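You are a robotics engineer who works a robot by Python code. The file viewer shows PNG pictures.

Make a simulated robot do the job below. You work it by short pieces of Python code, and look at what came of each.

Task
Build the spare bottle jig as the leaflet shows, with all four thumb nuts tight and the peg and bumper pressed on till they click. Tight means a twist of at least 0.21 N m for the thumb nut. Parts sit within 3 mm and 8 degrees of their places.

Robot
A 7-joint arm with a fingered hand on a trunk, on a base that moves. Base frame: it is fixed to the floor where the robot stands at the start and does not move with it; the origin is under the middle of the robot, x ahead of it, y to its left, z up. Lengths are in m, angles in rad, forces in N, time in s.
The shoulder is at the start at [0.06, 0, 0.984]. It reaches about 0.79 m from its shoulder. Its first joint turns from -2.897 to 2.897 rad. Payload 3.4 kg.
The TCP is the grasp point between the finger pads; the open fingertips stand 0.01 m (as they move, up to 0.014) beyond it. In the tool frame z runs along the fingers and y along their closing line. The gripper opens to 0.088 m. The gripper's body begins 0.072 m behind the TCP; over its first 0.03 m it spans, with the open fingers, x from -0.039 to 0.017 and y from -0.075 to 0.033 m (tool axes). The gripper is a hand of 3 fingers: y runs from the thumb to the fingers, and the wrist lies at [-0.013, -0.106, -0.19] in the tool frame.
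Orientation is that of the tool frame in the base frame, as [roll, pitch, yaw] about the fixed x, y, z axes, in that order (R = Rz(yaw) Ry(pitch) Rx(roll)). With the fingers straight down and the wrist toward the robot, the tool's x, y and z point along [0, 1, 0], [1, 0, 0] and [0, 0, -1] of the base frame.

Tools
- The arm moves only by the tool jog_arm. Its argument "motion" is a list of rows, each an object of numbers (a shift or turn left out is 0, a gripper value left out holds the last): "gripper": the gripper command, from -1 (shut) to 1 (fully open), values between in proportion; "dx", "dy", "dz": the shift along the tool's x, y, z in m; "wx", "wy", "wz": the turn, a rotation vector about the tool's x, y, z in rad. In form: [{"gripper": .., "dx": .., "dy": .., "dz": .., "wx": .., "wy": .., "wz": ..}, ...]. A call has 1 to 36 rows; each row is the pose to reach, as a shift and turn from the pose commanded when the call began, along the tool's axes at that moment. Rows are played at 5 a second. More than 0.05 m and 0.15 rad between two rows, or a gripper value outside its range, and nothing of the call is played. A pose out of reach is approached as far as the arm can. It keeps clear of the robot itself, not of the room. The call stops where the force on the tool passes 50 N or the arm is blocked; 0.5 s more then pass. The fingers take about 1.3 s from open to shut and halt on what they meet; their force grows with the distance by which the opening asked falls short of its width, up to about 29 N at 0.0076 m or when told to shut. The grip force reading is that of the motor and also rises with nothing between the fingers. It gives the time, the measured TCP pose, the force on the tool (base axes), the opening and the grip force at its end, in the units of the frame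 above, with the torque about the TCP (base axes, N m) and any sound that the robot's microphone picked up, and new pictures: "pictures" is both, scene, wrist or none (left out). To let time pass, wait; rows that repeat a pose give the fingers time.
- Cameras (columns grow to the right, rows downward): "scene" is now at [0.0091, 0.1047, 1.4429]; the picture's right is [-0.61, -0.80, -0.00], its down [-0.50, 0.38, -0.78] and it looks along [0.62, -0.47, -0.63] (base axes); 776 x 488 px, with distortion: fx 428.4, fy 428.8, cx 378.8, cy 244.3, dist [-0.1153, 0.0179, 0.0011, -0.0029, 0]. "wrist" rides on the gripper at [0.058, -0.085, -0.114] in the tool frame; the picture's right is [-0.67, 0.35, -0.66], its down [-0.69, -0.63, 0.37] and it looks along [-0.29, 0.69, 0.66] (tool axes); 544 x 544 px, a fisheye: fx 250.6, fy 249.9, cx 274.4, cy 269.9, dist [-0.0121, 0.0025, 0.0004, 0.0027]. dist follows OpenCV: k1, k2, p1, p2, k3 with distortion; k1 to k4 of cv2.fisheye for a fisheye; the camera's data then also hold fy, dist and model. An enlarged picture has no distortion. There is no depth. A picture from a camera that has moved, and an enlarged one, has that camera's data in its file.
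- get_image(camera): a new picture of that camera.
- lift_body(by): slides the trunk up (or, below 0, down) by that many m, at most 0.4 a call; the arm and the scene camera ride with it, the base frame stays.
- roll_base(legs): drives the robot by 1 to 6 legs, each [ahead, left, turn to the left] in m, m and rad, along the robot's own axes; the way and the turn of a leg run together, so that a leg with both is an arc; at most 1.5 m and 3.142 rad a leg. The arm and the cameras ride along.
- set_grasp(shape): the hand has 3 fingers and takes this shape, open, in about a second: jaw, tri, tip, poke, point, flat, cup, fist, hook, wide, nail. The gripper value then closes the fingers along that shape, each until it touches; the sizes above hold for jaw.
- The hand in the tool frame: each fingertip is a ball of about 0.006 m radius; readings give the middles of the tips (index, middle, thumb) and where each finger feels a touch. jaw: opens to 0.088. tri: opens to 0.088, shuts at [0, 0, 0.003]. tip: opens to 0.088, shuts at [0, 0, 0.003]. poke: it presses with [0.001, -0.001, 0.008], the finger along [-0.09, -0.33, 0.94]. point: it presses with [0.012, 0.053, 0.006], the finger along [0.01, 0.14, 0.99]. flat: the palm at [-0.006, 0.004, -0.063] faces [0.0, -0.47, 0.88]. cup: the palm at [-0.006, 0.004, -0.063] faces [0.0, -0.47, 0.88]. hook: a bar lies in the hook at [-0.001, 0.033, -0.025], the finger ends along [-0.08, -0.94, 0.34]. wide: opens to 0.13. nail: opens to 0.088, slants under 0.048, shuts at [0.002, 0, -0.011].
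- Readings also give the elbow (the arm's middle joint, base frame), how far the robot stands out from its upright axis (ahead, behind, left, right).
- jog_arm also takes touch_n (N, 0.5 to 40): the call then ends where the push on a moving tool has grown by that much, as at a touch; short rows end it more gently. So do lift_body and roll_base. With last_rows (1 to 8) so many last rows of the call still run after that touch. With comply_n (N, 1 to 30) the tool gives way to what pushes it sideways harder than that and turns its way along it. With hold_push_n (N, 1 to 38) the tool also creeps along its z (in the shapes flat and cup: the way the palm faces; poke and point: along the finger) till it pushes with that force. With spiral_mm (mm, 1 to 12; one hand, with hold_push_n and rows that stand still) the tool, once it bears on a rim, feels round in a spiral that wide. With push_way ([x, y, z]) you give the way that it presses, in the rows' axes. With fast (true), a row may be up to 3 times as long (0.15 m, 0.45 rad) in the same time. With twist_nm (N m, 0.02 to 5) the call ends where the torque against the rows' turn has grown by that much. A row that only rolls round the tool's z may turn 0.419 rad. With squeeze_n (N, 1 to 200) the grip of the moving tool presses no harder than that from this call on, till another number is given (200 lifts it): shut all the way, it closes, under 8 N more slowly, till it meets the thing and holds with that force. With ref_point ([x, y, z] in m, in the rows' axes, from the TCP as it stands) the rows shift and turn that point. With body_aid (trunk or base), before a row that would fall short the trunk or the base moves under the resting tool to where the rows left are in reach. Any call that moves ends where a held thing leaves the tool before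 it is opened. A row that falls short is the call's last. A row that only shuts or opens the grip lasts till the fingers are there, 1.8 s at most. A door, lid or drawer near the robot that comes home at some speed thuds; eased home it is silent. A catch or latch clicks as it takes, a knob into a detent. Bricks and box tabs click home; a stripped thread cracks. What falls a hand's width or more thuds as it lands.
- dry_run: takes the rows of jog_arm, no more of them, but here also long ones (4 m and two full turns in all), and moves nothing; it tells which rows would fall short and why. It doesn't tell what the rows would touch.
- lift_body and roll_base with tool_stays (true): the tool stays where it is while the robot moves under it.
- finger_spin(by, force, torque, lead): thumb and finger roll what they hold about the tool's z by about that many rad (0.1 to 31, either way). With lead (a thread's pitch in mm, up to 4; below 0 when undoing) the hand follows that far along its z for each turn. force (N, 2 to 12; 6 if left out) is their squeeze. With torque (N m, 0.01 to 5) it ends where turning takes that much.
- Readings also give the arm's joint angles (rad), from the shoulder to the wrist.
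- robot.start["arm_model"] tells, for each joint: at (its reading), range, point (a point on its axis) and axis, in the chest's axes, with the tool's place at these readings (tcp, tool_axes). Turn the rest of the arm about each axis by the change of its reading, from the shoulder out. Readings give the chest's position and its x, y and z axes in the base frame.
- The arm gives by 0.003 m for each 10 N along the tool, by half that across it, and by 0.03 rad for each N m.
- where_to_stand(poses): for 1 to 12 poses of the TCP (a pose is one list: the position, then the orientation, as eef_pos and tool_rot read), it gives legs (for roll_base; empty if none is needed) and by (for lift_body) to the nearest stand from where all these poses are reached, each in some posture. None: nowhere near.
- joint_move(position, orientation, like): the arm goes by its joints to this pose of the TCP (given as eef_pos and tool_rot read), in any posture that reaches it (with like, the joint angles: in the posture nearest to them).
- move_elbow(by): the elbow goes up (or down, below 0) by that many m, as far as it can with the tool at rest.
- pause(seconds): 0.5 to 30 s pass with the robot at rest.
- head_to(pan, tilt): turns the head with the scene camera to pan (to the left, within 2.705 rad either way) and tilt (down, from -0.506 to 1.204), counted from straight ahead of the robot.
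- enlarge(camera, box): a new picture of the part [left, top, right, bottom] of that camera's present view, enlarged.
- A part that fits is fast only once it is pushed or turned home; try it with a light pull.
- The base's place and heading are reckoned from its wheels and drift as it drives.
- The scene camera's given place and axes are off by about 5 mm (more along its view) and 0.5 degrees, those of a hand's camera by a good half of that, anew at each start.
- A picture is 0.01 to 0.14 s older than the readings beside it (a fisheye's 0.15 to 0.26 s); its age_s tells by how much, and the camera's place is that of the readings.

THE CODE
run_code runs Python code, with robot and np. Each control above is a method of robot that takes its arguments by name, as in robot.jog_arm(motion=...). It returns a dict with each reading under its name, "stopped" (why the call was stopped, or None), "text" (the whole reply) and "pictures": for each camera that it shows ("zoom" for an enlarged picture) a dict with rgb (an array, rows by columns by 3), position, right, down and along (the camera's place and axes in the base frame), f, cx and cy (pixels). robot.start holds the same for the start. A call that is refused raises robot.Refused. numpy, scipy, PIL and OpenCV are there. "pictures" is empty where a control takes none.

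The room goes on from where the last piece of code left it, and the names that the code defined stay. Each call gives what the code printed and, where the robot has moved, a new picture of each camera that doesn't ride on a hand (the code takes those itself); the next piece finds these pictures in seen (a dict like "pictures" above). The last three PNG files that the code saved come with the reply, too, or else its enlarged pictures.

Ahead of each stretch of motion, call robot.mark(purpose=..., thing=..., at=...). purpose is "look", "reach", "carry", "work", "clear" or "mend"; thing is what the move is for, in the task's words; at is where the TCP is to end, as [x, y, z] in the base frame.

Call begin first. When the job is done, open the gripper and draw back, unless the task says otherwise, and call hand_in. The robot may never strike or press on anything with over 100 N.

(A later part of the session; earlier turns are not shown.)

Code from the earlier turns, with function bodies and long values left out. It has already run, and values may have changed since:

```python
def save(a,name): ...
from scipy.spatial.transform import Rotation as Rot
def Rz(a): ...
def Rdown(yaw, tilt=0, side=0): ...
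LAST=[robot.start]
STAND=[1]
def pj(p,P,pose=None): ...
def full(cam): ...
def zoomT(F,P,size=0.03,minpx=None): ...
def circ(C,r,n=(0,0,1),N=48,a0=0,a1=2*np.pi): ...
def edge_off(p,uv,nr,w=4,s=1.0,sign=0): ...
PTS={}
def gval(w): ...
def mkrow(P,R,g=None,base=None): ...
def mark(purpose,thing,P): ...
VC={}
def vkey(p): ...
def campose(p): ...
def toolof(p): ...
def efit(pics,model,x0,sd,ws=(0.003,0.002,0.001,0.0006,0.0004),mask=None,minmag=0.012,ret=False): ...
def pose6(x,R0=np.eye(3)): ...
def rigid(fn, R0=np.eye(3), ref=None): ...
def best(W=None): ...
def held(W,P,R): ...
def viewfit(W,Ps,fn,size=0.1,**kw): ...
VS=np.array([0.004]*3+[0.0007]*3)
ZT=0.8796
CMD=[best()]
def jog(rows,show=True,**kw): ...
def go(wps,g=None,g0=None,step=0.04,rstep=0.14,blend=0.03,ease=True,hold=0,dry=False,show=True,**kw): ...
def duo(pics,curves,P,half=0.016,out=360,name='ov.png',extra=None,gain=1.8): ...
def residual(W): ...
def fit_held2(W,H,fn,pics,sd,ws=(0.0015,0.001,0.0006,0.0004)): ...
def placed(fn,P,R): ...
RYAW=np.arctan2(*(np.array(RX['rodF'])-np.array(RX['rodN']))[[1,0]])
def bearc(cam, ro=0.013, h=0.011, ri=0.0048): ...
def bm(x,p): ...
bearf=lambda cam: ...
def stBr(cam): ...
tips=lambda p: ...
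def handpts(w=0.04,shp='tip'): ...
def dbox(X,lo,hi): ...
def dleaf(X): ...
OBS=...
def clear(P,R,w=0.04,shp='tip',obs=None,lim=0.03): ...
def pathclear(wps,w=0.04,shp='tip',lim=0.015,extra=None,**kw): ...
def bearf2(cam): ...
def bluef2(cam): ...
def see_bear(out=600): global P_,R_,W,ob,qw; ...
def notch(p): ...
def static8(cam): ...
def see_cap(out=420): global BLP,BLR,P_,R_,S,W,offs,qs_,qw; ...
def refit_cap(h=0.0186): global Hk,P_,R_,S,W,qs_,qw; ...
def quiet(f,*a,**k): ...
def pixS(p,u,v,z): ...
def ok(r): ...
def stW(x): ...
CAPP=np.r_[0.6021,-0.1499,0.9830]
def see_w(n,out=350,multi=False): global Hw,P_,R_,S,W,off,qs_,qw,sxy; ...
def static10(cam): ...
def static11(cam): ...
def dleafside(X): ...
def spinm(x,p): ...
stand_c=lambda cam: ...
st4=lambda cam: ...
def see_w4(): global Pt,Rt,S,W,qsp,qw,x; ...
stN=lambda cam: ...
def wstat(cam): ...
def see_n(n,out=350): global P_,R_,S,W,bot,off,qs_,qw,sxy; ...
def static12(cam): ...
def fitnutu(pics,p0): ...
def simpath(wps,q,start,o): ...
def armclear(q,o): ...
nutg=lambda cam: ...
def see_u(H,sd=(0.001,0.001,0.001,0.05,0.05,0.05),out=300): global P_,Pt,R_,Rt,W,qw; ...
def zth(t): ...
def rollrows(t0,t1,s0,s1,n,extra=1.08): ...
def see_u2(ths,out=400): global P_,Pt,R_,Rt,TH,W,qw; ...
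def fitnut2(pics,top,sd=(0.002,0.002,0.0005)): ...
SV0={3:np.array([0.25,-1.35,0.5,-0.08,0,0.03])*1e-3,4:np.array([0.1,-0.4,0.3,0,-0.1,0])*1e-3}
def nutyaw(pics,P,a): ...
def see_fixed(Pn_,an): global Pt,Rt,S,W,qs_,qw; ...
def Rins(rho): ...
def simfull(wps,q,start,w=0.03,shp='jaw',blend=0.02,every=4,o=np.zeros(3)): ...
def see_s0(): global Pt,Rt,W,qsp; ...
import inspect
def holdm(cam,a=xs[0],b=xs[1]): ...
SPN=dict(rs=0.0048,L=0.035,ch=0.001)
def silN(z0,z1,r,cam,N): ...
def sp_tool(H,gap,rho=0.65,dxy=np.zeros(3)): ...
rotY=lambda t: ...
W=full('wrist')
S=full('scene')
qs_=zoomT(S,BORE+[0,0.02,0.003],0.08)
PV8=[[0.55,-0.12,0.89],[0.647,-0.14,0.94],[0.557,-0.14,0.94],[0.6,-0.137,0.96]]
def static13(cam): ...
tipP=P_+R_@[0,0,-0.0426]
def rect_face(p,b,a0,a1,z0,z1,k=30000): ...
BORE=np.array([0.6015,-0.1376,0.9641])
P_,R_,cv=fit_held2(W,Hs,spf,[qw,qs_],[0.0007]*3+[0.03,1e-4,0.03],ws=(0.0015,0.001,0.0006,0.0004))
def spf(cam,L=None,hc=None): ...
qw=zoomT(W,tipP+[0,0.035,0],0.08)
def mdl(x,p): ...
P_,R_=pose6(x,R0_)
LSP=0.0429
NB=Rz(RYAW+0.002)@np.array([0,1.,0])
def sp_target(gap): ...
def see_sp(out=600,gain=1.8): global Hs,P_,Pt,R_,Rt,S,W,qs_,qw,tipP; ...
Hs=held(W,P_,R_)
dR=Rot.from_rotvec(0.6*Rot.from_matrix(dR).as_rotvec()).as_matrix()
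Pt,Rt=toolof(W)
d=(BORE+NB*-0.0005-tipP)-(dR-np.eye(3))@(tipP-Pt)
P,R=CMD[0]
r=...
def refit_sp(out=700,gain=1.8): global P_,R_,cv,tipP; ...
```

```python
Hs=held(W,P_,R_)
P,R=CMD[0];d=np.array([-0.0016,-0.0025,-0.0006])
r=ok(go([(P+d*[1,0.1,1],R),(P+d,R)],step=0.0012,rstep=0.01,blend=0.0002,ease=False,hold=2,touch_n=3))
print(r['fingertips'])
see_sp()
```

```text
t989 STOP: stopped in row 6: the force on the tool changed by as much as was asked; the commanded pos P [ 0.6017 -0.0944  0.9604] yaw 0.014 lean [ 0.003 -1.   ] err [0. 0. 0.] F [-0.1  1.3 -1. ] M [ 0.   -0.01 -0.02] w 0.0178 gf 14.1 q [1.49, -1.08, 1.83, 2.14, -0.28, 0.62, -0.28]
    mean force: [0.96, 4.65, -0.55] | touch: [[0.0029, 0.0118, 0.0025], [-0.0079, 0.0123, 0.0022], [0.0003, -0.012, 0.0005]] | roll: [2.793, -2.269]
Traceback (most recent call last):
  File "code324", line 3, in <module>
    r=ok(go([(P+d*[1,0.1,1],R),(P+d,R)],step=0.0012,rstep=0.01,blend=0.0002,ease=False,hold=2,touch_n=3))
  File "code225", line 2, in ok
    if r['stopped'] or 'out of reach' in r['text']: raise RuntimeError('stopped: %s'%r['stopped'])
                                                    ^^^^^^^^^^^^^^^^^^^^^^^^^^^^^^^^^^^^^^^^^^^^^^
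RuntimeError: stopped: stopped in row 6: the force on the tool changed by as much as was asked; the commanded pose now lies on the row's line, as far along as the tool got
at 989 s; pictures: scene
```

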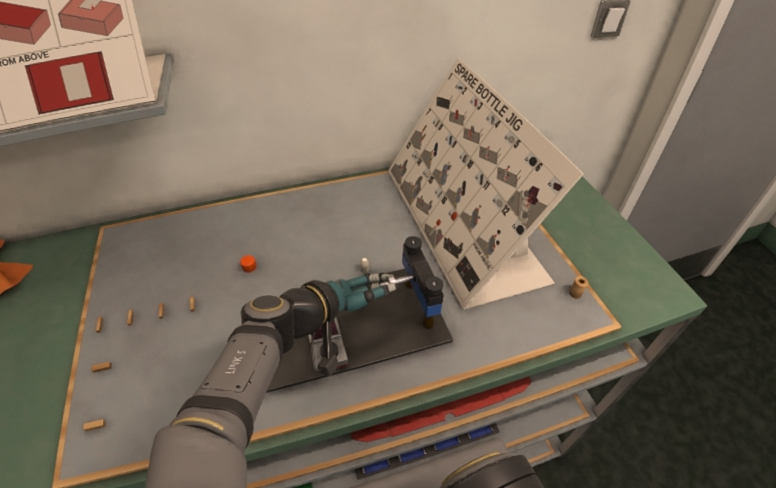

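```python
print(LAST[0]['text'])
see_sp();refit_sp()
```

```text
time_s: 989.0
eef_pos: [0.5629, -0.2339, 0.9604]
tool_rot: [-1.594, 0.918, 2.89]
wrist_force: [0.2, 1.3, -1.0]
mean force: [0.96, 4.65, -0.55]
wrist_torque: [0.0, -0.01, -0.02]
grip_width: 0.0178
gripper_force: 14.1
shape: jaw
fingertips: [[0.0026, 0.0123, 0.0039], [-0.0086, 0.0118, 0.0021], [0.0001, -0.0128, 0.0011]]
touch: [[0.0029, 0.0118, 0.0025], [-0.0079, 0.0123, 0.0022], [0.0003, -0.012, 0.0005]]
joint angles: [1.487, -1.082, 1.834, 2.14, -0.279, 0.625, -0.278]
elbow: [0.279, 0.0931, 1.168]
joints allow a turn about the tool's z of: [2.793, -2.269]
trunk travel left (down, up): [-0.527, 0.063]
robot x, y, heading: [0.1545, -0.1214, -0.233]
stands out: [0.472, 0.274, 0.309, 0.279]
chest position: [0.152, -0.1204, 1.0541]
chest axes: [[0.9737, -0.2278, 0.0005], [0.2278, 0.9737, -0.0014], [-0.0002, 0.0015, 1.0]]
head pan, tilt: [-0.302, 0.798]
stopped in row 6: the force on the tool changed by as much as was asked; the commanded pose now lies on the row's line, as far along as the tool got
  efit n 236 inl 215 sd [0.1  0.06 0.07 2.81 0.1  3.8 ]
part [ 0.6028 -0.0939  0.9639] axis [-0.0213  0.9997 -0.0134] in tool [-0.0026  0.0001 -0.001 ]
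tip off [2.24 0.83 0.33] res [-0.001   0.      0.0007]
8.05 [ 0.6028 -0.0939  0.9639] [-0.0246  0.9995 -0.0197]
8.02 [ 0.6028 -0.0939  0.9639] [-0.0252  0.9995 -0.0192]
7.93 [ 0.6028 -0.0939  0.9639] [-0.024   0.9995 -0.0202]
8.12 [ 0.6028 -0.0939  0.9639] [-0.0258  0.9995 -0.0197]
8.05 [ 0.6028 -0.0939  0.9639] [-0.0239  0.9995 -0.0197]
tip off [2.39 0.79 0.67] in tool [-0.0026  0.     -0.001 ] [ 0.0361  0.0062 -0.9993]
at 989 s; pictures: ov.png
```

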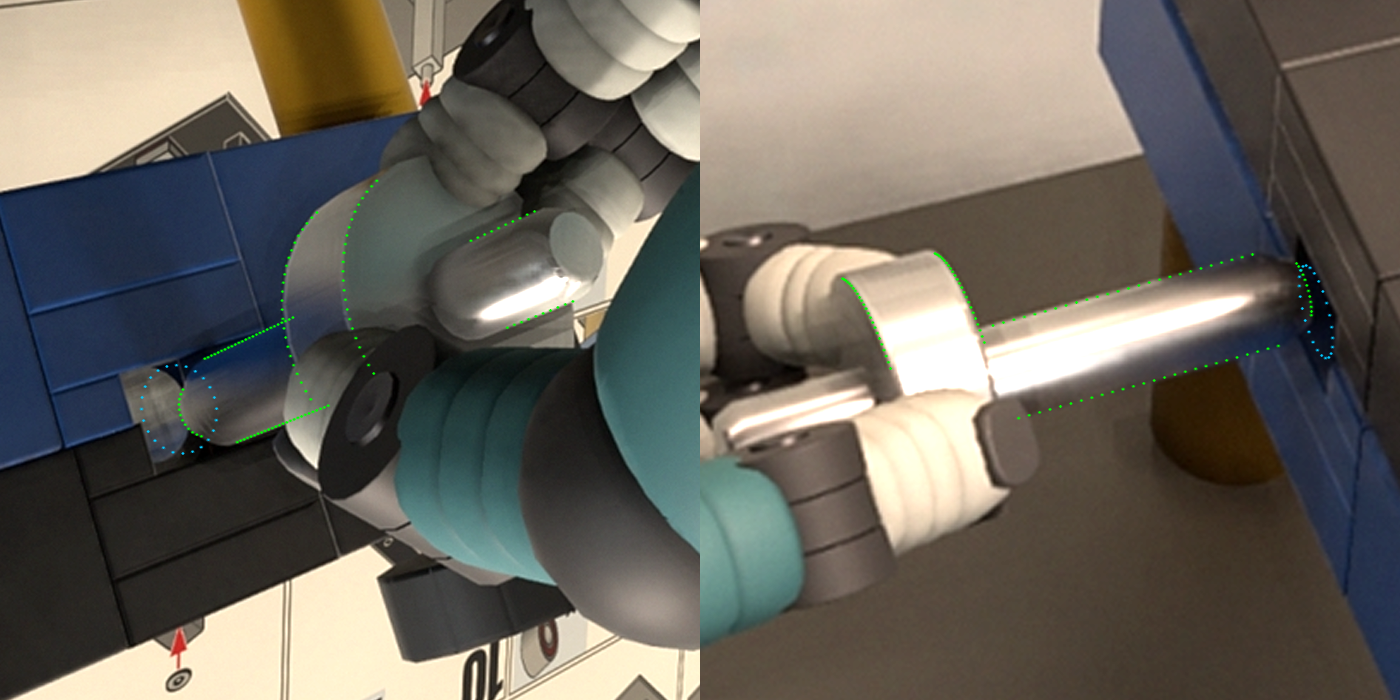

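```python
P,R=CMD[0]
mark('work','spindle',[0.6,-0.128,0.963])
r=ok(go([(P+[0,0.002,0],R),(P+[-0.0008,0.0022,0],R)],step=0.0012,rstep=0.01,blend=0.0002,ease=False,hold=2))
print(r['fingertips'])
see_sp();refit_sp()
```

```text
t990 P [ 0.6001 -0.0926  0.9615] yaw 0.014 lean [ 0.003 -1.   ] err [-0.5 -0.2  0.8] F [ 0.7 -0.7  0.3] M [-0.01 -0.03  0.01] w 0.0155 gf 13.8 q [1.48, -1.08, 1.83, 2.14, -0.28, 0.63, -0.28]
    mean force: [-0.25, -0.35, -0.31] | touch: [[0.0048, 0.0116, 0.0032], [-0.009, 0.0113, 0.0025], [-0.0006, -0.0113, 0.0007]] | roll: [2.793, -2.269]
[[0.0057, 0.011, 0.0026], [-0.0097, 0.0118, 0.0034], [-0.0013, -0.013, 0.0011]]
  efit n 240 inl 224 sd [0.1  0.06 0.07 2.38 0.1  3.71]
part [ 0.6022 -0.0926  0.9647] axis [0.0009 1.     0.0085] in tool [-0.0028 -0.0004 -0.0018]
tip off [0.62 2.08 0.23] res [-0.0004 -0.0016  0.0009]
7.69 [ 0.6022 -0.0926  0.9647] [0.0027 1.     0.009 ]
7.67 [ 0.6022 -0.0926  0.9647] [0.0017 1.     0.0091]
7.66 [ 0.6022 -0.0926  0.9647] [0.0018 1.     0.0093]
7.69 [ 0.6022 -0.0926  0.9647] [0.0024 1.     0.0092]
7.65 [ 0.6022 -0.0926  0.9647] [0.0038 1.     0.009 ]
tip off [0.56 2.13 0.25] in tool [-0.0028 -0.0004 -0.0018] [-0.0022  0.0116 -0.9999]
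at 990 s; pictures: scene, ov.png
```

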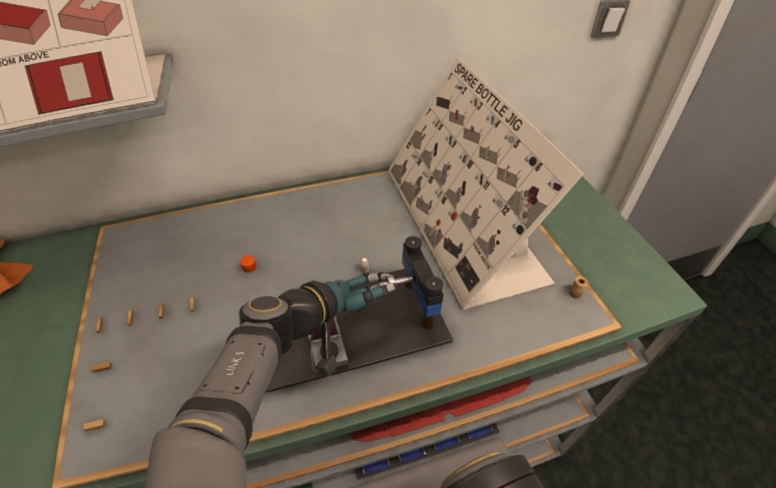

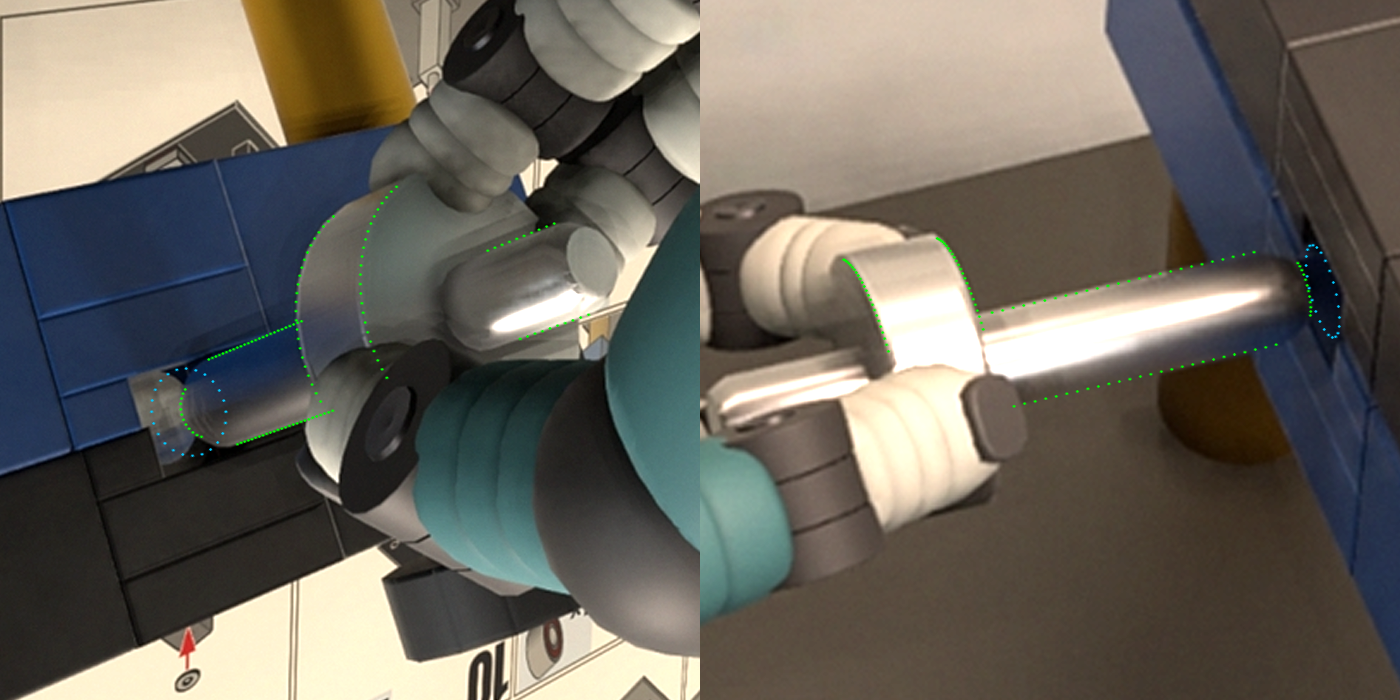

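```python
Hs=held(W,P_,R_)
P,R=CMD[0]
r=go([(P+[-0.0007,-0.002,-0.0003],R),(P+[-0.0007,-0.013,-0.0003],R)],step=0.002,rstep=0.01,blend=0.0002,ease=False,hold=1,touch_n=4)
print(r['fingertips'])
see_sp()
```

```text
t992 P [ 0.6002 -0.1051  0.9604] yaw 0.014 lean [ 0.004 -1.   ] err [-0.1  0.3 -0.4] F [-0.7  0.8 -0.6] M [-0.01  0.01 -0.04] w 0.0159 gf 14.1 q [1.49, -1.08, 1.83, 2.17, -0.28, 0.59, -0.28]
    touch: [[0.0052, 0.0106, 0.0026], [-0.0081, 0.0118, 0.0038], [0.0016, -0.0119, 0.002]] | roll: [0.524, -2.269]
[[0.0057, 0.011, 0.0026], [-0.0092, 0.0118, 0.0018], [0.0015, -0.0126, 0.0024]]
  efit n 229 inl 210 sd [0.1  0.07 0.07 2.6  0.1  4.21]
part [ 0.6011 -0.1038  0.9634] axis [ 0.0026  1.     -0.0045] in tool [-0.0025 -0.0002 -0.0014]
tip off [-0.53 -9.12 -0.49] res [-0.0007  0.0005  0.0003]
at 992 s; pictures: scene, ov.png
```

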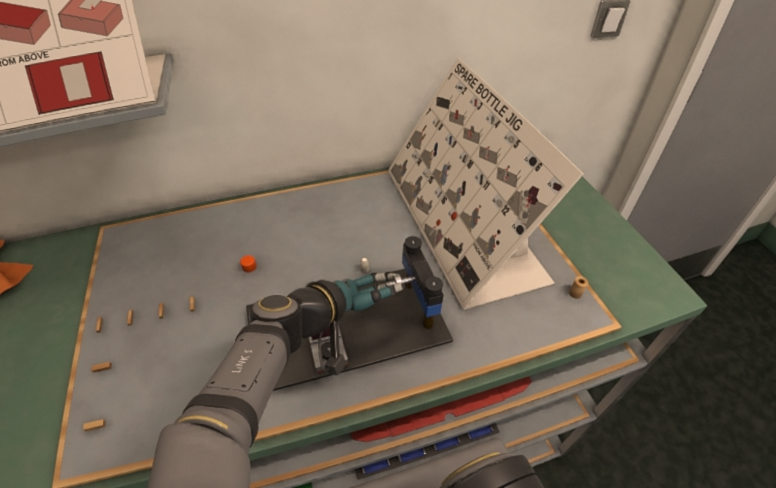

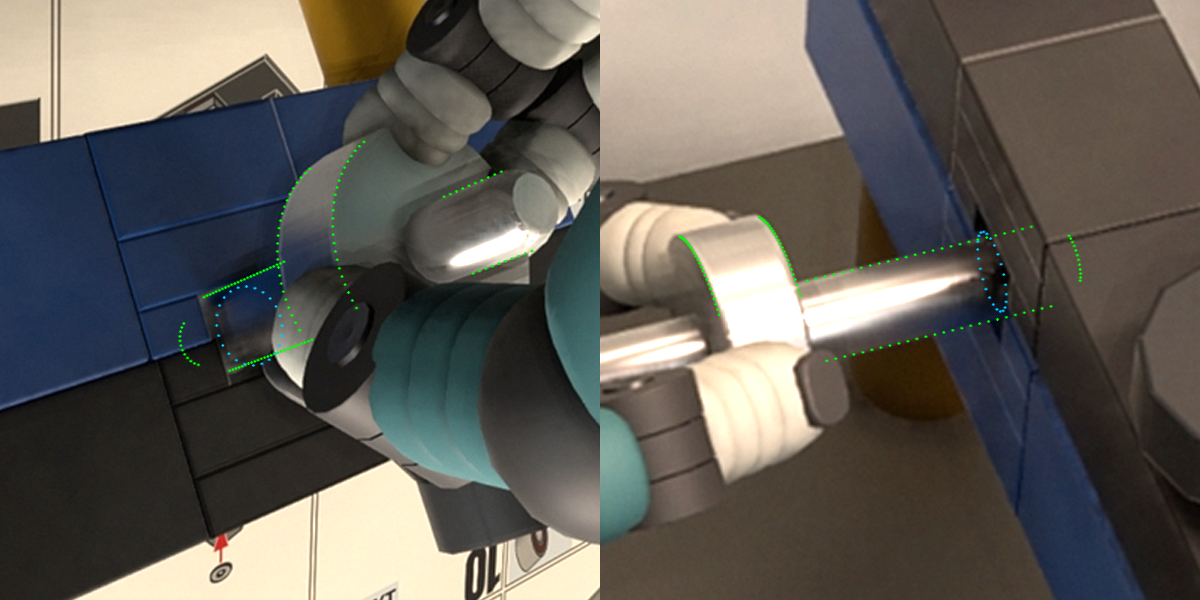

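```python
Hs=held(W,P_,R_)
P,R=CMD[0]
r=go([(P+[0.0002,-0.016,0.0002],R)],step=0.004,rstep=0.01,blend=0.0002,ease=False,hold=0,touch_n=6)
if not r['stopped']:
    P,R=CMD[0];r=go([(P+[0,-0.0105,0],R)],step=0.0015,rstep=0.01,blend=0.0002,ease=False,hold=1,touch_n=4)
print(r['fingertips'])
see_sp()
```

```text
t994 P [ 0.6004 -0.1229  0.9627] yaw 0.014 lean [ 0.003 -1.   ] err [-0.  -1.4  1.5] F [-2.   0.9 -1.6] M [-0.01  0.01  0.  ] w 0.0158 gf 13.9 q [1.51, -1.08, 1.81, 2.2, -0.3, 0.54, -0.28]
    touch: [[0.005, 0.0106, 0.0028], [-0.0084, 0.0121, 0.0045], [0.0003, -0.0117, 0.0017]] | roll: [0.524, -2.967]
t996 STOP: stopped in row 8: the force on the tool changed by as much as was asked; the commanded pos P [ 0.5978 -0.1273  0.9582] yaw 0.019 lean [ 0.003 -1.   ] err [0. 0. 0.] F [ -4.8   4.9 -10.3] M [ 0.02  0.08 -0.02] w 0.0102 gf 13.7 q [1.52, -1.08, 1.81, 2.22, -0.3, 0.52, -0.28]
    roll: [0.524, -2.967]
[[0.0045, 0.0037, 0.0022], [-0.01, 0.015, 0.0045], [0.0059, -0.0002, -0.0012]]
  efit n 203 inl 162 sd [0.13 0.11 0.1  3.57 0.1  6.06]
part [ 0.599  -0.1268  0.9597] axis [-0.0013  0.9999 -0.0157] in tool [-0.0026 -0.0007 -0.0008]
tip off [ -2.42 -32.09  -3.68] res [-0.0005 -0.0002 -0.001 ]
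at 997 s; pictures: scene, ov.png
```

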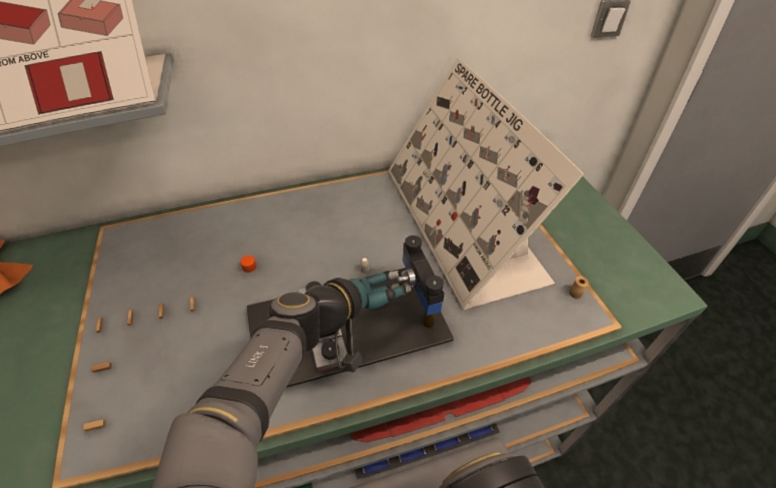

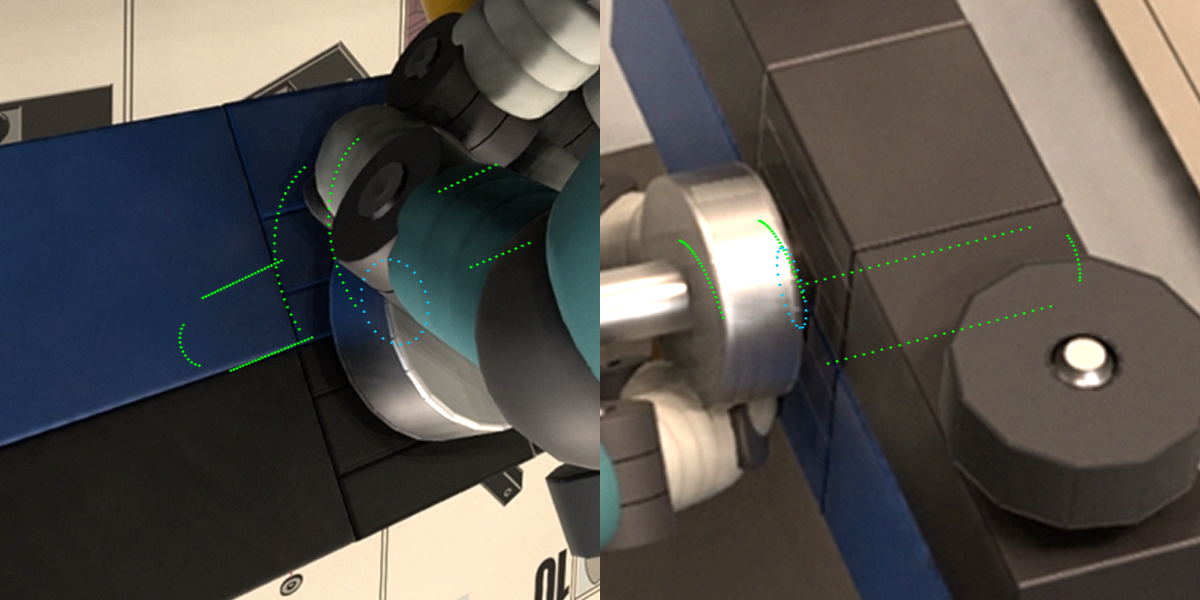

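```python
mark('clear','spindle',CMD[0][0])
r=jog([dict(gripper=gval(0.02)),dict(gripper=gval(0.032)),dict(gripper=gval(0.040)),dict(gripper=gval(0.040))])
print(r['fingertips'])
W=full('wrist');S=full('scene');VC[vkey(W)]=np.zeros(6);VC[vkey(S)]=SV0[STAND[0]].copy()
quiet(viewfit,W,PV8+[PTS['studN']],static13,size=0.09,ws=(0.003,0.002,0.001,0.0006),sd=VS*0.35)
quiet(viewfit,S,[CAPP-[0.02,0,0.02],[0.6,0.02,0.91]],static12,size=0.16,ws=(0.0015,0.001,0.0006),sd=VS*0.15)
Pt,Rt=toolof(W);print(Pt,residual(W))
Pc=BORE+[0,0.012,0]
qw=zoomT(W,Pc,0.08);qs_=zoomT(S,Pc,0.08)
Rb=np.array([[1,0,0],[0,0,1],[0,-1,0.]])
duo([qw,qs_],lambda p:placed(spf,BORE+[0,0.010,0],Rb)(campose(p)[1]),Pc,0.033,out=650,gain=1.8,extra=lambda p:static11(campose(p)[1]))
```

```text
t999 P [ 0.5988 -0.1278  0.9585] yaw 0.019 lean [ 0.006 -1.   ] err [ 0.8 -0.7  0.2] F [-0.2 -0.1 -0.7] M [-0.02  0.01  0.02] w 0.0371 gf 0.0 q [1.52, -1.09, 1.82, 2.22, -0.3, 0.52, -0.28]
    mean force: [0.19, 0.04, -2.24] | roll: [0.524, -2.967]
[[0.0052, 0.026, 0.0038], [-0.0089, 0.0262, 0.0049], [0.0009, -0.0265, 0.0038]]
[ 0.5977 -0.1274  0.9582] [-0.0007 -0.     -0.0001]
at 999 s; pictures: scene, ov.png
```

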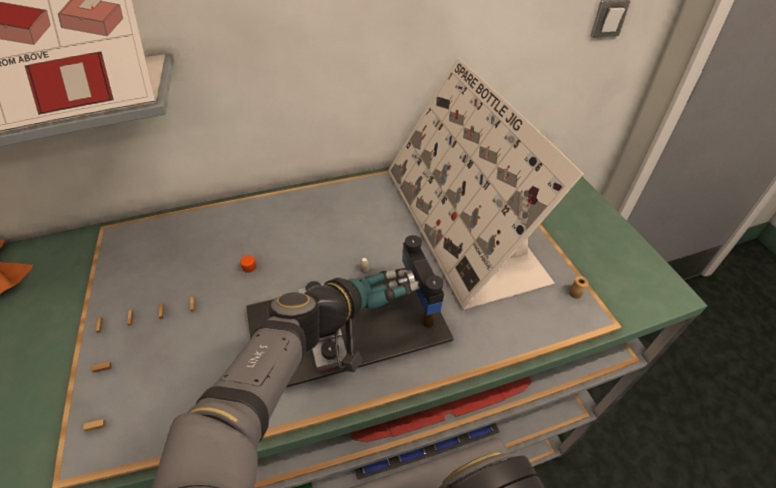

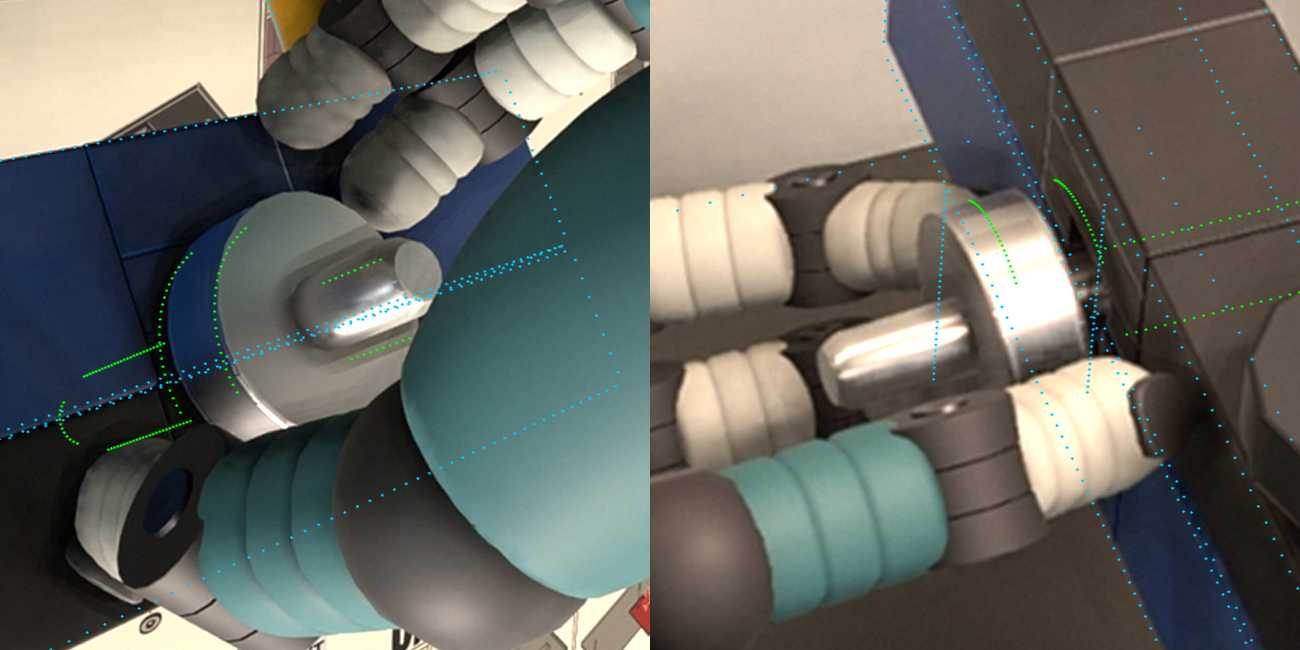

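```python
def spf2(cam):
    hc=SPN['hc'];rc=0.0126;az=np.arctan2(cam[1],cam[0]);far=np.linalg.norm(cam)>0.3
    st=silN(0.003,0.0118,0.004,cam,12)+[circ([0,0,0.0151],0.0027,N=16)]
    a0,a1=(-0.3,1.45) if far else (-1.3,0.8)
    return st+[circ([0,0,0],rc,N=30,a0=az+a0,a1=az+a1),circ([0,0,-hc],rc,N=30,a0=az+a0,a1=az+a1)]
R1=Rot.from_rotvec([-0.06,0,0]).as_matrix()@Rb
m=rigid(spf2,R1);x=efit([qw,qs_],m,np.r_[BORE+[0,0.0125,-0.0012],0,0,0],[0.002]*3+[0.06,1e-4,0.06],ws=(0.002,0.0015,0.001,0.0006,0.0004))
P_,R_=pose6(x,R1);print(P_-BORE,R_[:,2],Rt.T@(P_-Pt))
duo([qw,qs_],lambda p:m(x,p),Pc,0.025,out=650,gain=1.8)
```

```text
efit n 187 inl 155 sd [ 0.11  0.1   0.09 10.04  0.1  10.65]
[-0.0008  0.0129 -0.0013] [-0.0501  0.9985 -0.0227] [-0.0055 -0.0004 -0.0028]
at 999 s; pictures: ov.png
```

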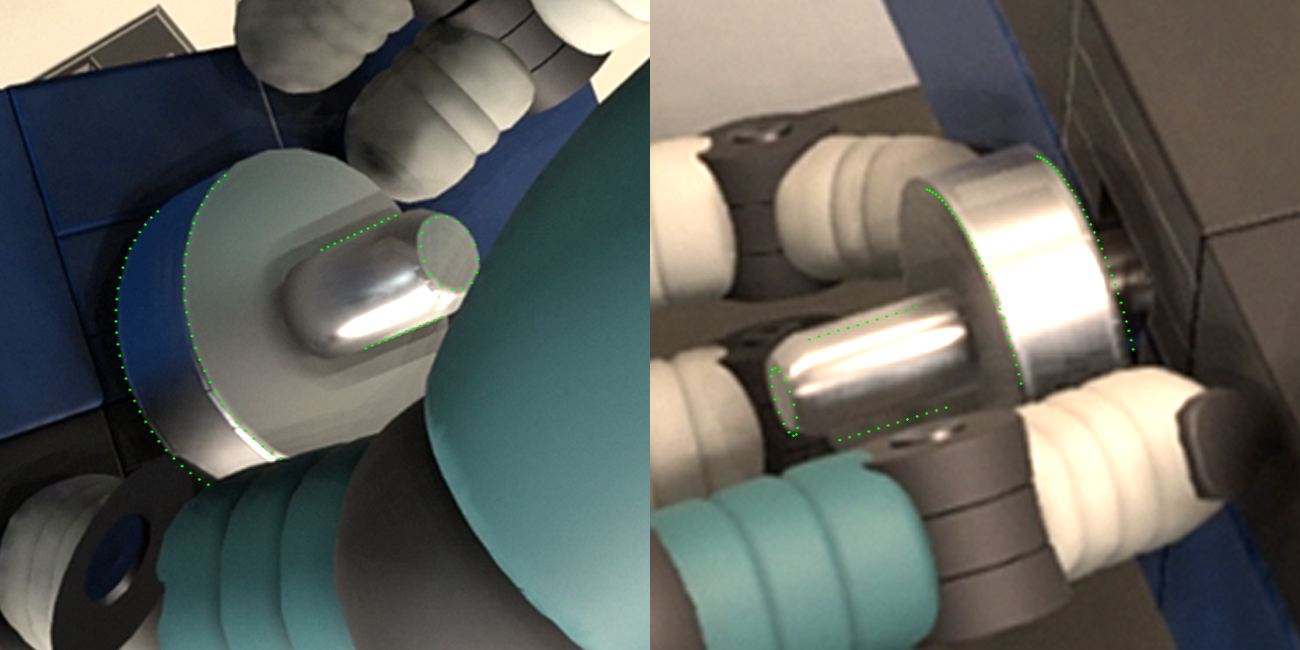

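```python
P,R=CMD[0];mark('work','spindle',[0.599,-0.118,0.961])
P1=P+R@np.array([-0.0032,-0.0002,-0.016])
rows=[mkrow(P+(P1-P)*k,R,g=gval(w),base=CMD[0]) for k,w in ((0.3,0.040),(0.7,0.038),(1,0.034),(1,0.02),(1,0.008))]
r=ok(jog(rows,squeeze_n=4));print(r['fingertips'])
P,R=CMD[0]
r=go([(P+[0,-0.011,0],R)],step=0.0015,rstep=0.01,blend=0.0002,ease=False,hold=1,touch_n=4)
print(r['fingertips'])
def look_b(Pc,size=0.08):
    global W,S,Pt,Rt,qw,qs_
    W=full('wrist');S=full('scene');VC[vkey(W)]=np.zeros(6);VC[vkey(S)]=SV0[STAND[0]].copy()
    quiet(viewfit,W,PV8+[PTS['studN']],static13,size=0.09,ws=(0.003,0.002,0.001,0.0006),sd=VS*0.35)
    quiet(viewfit,S,[CAPP-[0.02,0,0.02],[0.6,0.02,0.91]],static12,size=0.16,ws=(0.0015,0.001,0.0006),sd=VS*0.15)
    Pt,Rt=toolof(W);print('tool',Pt,Rt[:,2],'res',residual(W))
    qw=zoomT(W,Pc,size);qs_=zoomT(S,Pc,size)
look_b(Pc)
duo([qw,qs_],lambda p:placed(spf2,BORE+[0,0.010,-0.0005],Rb)(campose(p)[1]),Pc,0.028,out=650,gain=1.8)
```

```text
t1003 P [ 0.5996 -0.1114  0.962 ] yaw 0.019 lean [ 0.006 -1.   ] err [ 0.1 -0.1  0.8] F [ 0.6  0.1 -0.6] M [ 0.   -0.01  0.  ] w 0.0098 gf 3.2 q [1.5, -1.08, 1.82, 2.18, -0.29, 0.57, -0.28]
    mean force: [0.03, -0.17, 0.12] | touch: [[0.0019, 0.0038, 0.0025], -, [-0.0009, -0.002, 0.0001]] | roll: [0.524, -2.793]
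[[0.0049, 0.0077, 0.0027], [-0.01, 0.0099, 0.0033], [0.0002, -0.0077, 0.0006]]
t1004 STOP: stopped in row 4: the held thing left the tool; the commanded pose is now the measured one P [ 0.6016 -0.1155  0.9611] yaw 0.019 lean [ 0.006 -1.   ] err [0. 0. 0.] F [-0.3 -1.2 -0.6] M [0.01 0.02 0.03] w 0.0076 gf 0.0 q [1.51, -1.08, 1.82, 2.18, -0.29, 0.56, -0.28]
    roll: [0.524, -2.967]
[[0.0052, 0.0102, 0.0046], [-0.009, 0.0094, 0.0042], [0.0, -0.0107, 0.0028]]
tool [ 0.5991 -0.1149  0.9617] [ 0.0043 -0.9998 -0.0187] res [-0.0025  0.0008  0.0002]
at 1004 s; pictures: scene, ov.png
```

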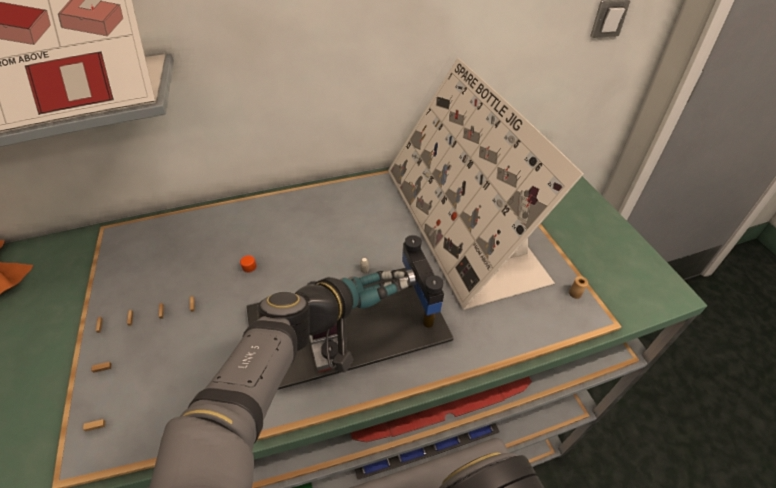

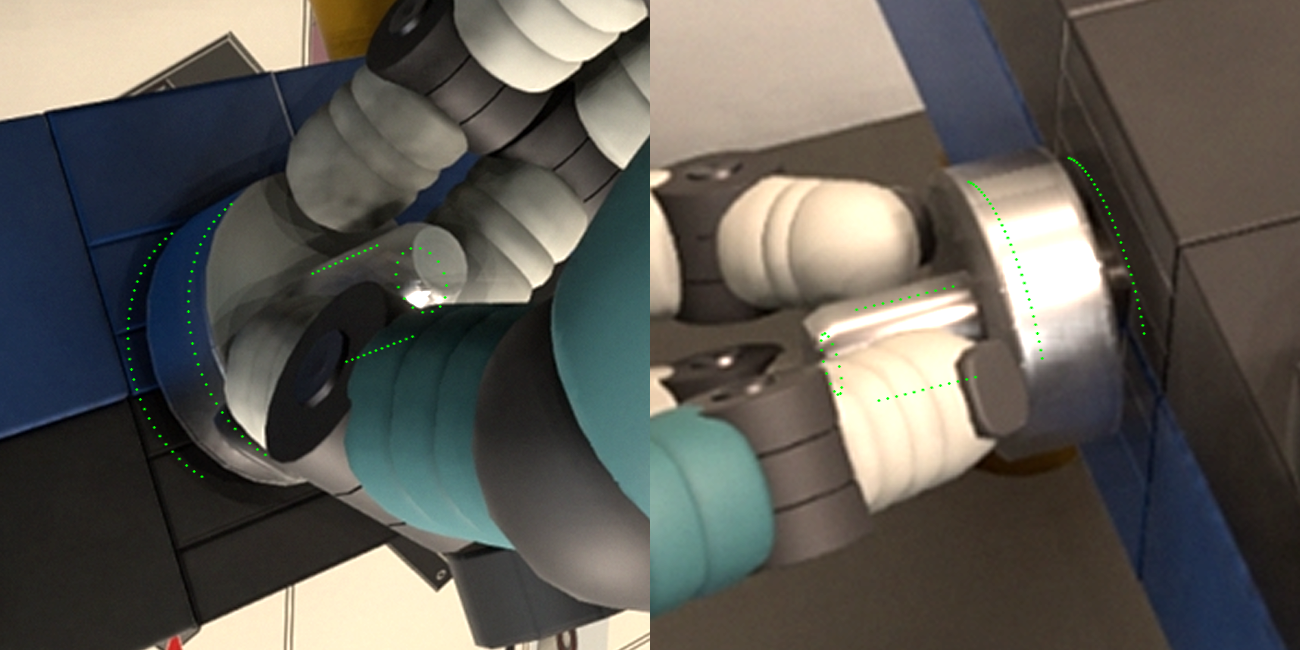

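```python
P,R=CMD[0]
r=go([(P+[0,-0.008,0],R)],step=0.0015,rstep=0.01,blend=0.0002,ease=False,hold=1,touch_n=4)
print(r['fingertips'])
look_b(Pc)
duo([qw,qs_],lambda p:placed(spf2,BORE+[0,0.010,-0.0005],Rb)(campose(p)[1]),Pc,0.028,out=650,gain=1.8)
```

```text
t1006 STOP: stopped in row 6: the force on the tool changed by as much as was asked; the commanded pos P [ 0.6022 -0.1201  0.9602] yaw 0.019 lean [ 0.006 -1.   ] err [0. 0. 0.] F [ 0.3  1.  -0.1] M [ 0.03 -0.02 -0.02] w 0.0086 gf 0.0 q [1.51, -1.08, 1.82, 2.19, -0.3, 0.55, -0.28]
    touch: [[0.0058, 0.0105, 0.0104], [-0.0058, 0.0076, 0.0098], -] | roll: [0.524, -2.967]
[[0.0041, 0.0103, 0.0032], [-0.0081, 0.01, 0.0028], [0.0, -0.0107, 0.0028]]
tool [ 0.5997 -0.1195  0.9609] [ 0.0075 -0.9998 -0.0195] res [-0.0027  0.0004  0.0001]
at 1006 s; pictures: scene, ov.png
```

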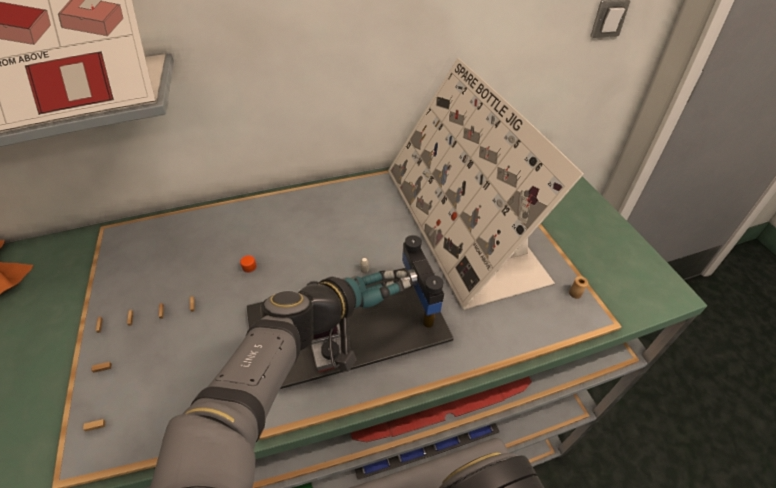

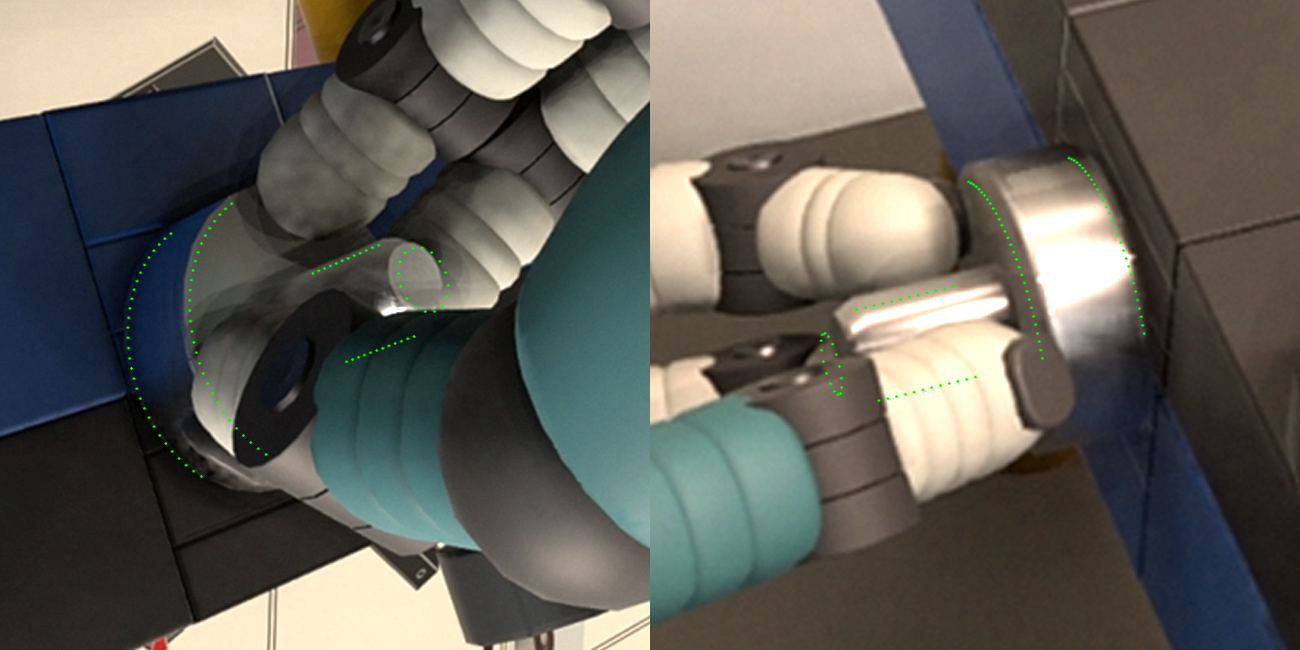

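```python
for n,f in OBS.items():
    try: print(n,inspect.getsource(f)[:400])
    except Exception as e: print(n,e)
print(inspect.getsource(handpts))
qp=zoomT(S,[0.715,-0.085,0.895],0.06)
qpw=zoomT(W,[0.715,-0.085,0.895],0.06)
duo([qp,qpw],None,np.array([0.715,-0.085,0.895]),0.03,out=500,gain=1.5)
```

```text
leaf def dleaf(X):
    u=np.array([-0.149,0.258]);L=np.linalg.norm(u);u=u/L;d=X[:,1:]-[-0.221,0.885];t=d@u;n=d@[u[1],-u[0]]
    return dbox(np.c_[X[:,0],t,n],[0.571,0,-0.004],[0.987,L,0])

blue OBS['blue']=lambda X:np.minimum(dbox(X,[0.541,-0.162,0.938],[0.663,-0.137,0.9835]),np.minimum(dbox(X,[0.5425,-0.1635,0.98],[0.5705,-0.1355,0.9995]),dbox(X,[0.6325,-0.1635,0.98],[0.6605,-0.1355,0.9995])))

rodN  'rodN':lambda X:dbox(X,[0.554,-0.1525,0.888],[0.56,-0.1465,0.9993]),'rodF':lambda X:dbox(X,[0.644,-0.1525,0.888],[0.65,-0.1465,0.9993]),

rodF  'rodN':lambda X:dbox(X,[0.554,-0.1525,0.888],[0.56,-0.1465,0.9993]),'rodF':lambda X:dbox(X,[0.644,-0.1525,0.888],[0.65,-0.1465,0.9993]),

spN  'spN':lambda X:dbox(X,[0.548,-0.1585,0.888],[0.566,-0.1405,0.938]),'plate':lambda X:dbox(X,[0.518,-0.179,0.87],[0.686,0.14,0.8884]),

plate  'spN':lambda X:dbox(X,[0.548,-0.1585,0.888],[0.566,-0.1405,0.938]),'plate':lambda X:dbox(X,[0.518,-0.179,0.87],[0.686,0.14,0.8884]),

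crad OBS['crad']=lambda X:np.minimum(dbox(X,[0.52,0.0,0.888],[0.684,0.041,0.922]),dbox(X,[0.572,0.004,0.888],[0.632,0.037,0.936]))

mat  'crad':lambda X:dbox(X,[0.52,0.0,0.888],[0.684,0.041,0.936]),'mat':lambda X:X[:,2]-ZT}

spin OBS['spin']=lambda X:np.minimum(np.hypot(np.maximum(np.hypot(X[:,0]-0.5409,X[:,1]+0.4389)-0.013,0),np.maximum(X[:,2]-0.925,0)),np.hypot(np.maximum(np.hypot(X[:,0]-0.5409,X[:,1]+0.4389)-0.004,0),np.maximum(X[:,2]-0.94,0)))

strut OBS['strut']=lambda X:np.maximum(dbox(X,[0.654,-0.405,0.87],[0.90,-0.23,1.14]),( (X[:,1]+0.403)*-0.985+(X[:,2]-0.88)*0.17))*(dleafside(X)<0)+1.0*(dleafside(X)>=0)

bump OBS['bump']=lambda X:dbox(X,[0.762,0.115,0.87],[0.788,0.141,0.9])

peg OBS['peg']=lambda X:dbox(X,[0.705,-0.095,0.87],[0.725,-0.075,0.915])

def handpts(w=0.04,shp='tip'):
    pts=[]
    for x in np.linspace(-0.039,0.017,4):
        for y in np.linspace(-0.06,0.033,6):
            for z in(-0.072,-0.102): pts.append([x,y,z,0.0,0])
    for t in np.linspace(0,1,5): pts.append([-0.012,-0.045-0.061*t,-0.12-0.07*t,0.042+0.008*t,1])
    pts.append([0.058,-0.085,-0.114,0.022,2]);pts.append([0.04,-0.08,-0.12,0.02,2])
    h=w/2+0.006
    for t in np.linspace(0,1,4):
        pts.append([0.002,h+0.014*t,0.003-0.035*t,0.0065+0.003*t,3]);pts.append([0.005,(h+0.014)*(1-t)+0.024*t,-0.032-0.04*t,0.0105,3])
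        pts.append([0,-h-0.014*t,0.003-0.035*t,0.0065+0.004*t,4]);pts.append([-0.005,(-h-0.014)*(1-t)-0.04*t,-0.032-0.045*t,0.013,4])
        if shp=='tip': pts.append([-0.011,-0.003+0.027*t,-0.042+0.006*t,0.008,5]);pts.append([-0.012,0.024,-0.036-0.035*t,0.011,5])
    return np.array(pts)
at 1006 s; pictures: ov.png
```

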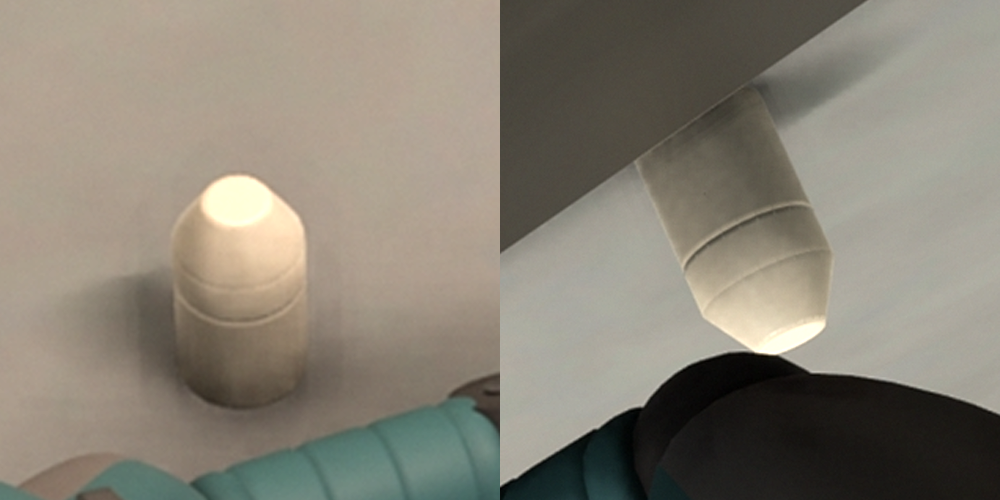

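```python
PG=dict(r=0.008,h1=0.016,h2=0.022,H=0.030,rt=0.004)
def pegf(cam,r=None,h1=None,h2=None,H=None,rt=None,base=True):
    r=r or PG['r'];h1=h1 or PG['h1'];h2=h2 or PG['h2'];H=H or PG['H'];rt=rt or PG['rt'];az=np.arctan2(cam[1],cam[0])
    cs=silN(0.002,h2-0.001,r,cam,20)+[circ([0,0,H],rt,N=20),circ([0,0,h1],r,N=20,a0=az-1.2,a1=az+1.3),circ([0,0,h2],r,N=20,a0=az-1.2,a1=az+1.3)]
    if base: cs.append(circ([0,0,0],r,N=20,a0=az-1.2,a1=az+1.3))
    return cs
def mdl(x,p):
    o=np.r_[x[:2],ZT];return [c+o for c in pegf(campose(p)[1]-np.array([0.715,-0.085,ZT]),*x[2:],base=p['cam']=='scene')]
x=efit([qp,qpw],mdl,[0.7155,-0.084,0.008,0.016,0.022,0.030,0.004],[0.003]*2+[0.001,0.002,0.002,0.002,0.001],ws=(0.003,0.002,0.0015,0.001,0.0006));print(x)
duo([qp,qpw],lambda p:mdl(x,p),np.array([0.715,-0.085,0.895]),0.025,out=500,gain=1.5)
```

```text
efit n 203 inl 149 sd [0.17 0.09 0.07 0.13 0.12 0.17 0.17]
[ 0.7129 -0.0838  0.0076  0.015   0.021   0.0295  0.002 ]
at 1006 s; pictures: ov.png
```

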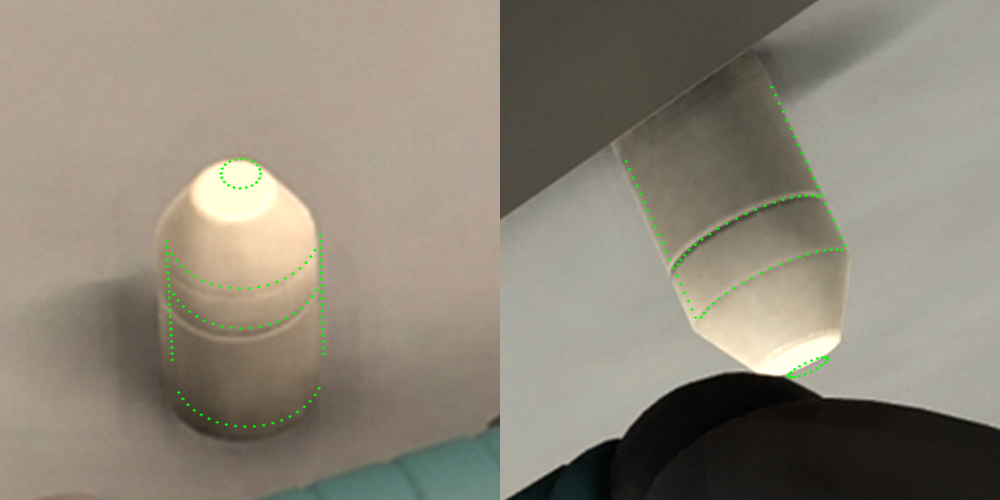

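```python
x=efit([qp,qpw],mdl,[0.7118,-0.0834,0.008,0.015,0.021,0.0285,0.0043],[0.002]*2+[0.0005,0.001,0.001,0.001,0.0005],ws=(0.0012,0.001,0.0006));print(x)
duo([qp,qpw],lambda p:mdl(x,p),np.array([0.715,-0.085,0.895]),0.025,out=500,gain=1.5)
PG.update(r=x[2],h1=x[3],h2=x[4],H=x[5],rt=x[6]);PEG=np.r_[x[:2],ZT]
OBS['stub']=lambda X:np.minimum(dbox(X,[0.5888,-0.138,0.951],[0.6142,-0.1275,0.977]),dbox(X,[0.5975,-0.138,0.960],[0.6055,-0.112,0.968]))
for yaw in (0.3,0.15,0,-0.15,-0.3,-0.5):
    for tilt in (0,):
        Rg=Rdown(yaw,tilt);Pg=PEG+[0,0,0.0165]-Rg@np.array([-0.001,0,0])
        print(yaw,clear(Pg,Rg,0.035,'jaw'))
```

```text
efit n 219 inl 163 sd [0.14 0.07 0.06 0.11 0.13 0.12 0.13]
[ 0.7109 -0.0831  0.0077  0.0157  0.0212  0.0288  0.0041]
0.3 {'blue': (-7, 'wrist'), 'rodF': (6, 'wrist'), 'plate': (-1, 'thumb'), 'mat': (7, 'index'), 'peg': (1, 'index'), 'stub': (29, 'wrist')}
0.15 {'blue': (-3, 'wrist'), 'rodF': (10, 'wrist'), 'plate': (-2, 'thumb'), 'mat': (7, 'index'), 'peg': (2, 'index'), 'stub': (29, 'wrist')}
0 {'blue': (3, 'wrist'), 'rodF': (15, 'wrist'), 'plate': (-2, 'thumb'), 'mat': (7, 'index'), 'peg': (3, 'index')}
-0.15 {'blue': (9, 'wrist'), 'rodF': (21, 'wrist'), 'plate': (-1, 'thumb'), 'mat': (7, 'index'), 'peg': (3, 'index')}
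-0.3 {'blue': (16, 'wrist'), 'rodF': (28, 'wrist'), 'plate': (-1, 'thumb'), 'mat': (7, 'index'), 'peg': (3, 'index')}
-0.5 {'blue': (25, 'wrist'), 'plate': (0, 'thumb'), 'mat': (7, 'index'), 'peg': (1, 'index')}
at 1006 s; pictures: ov.png
```

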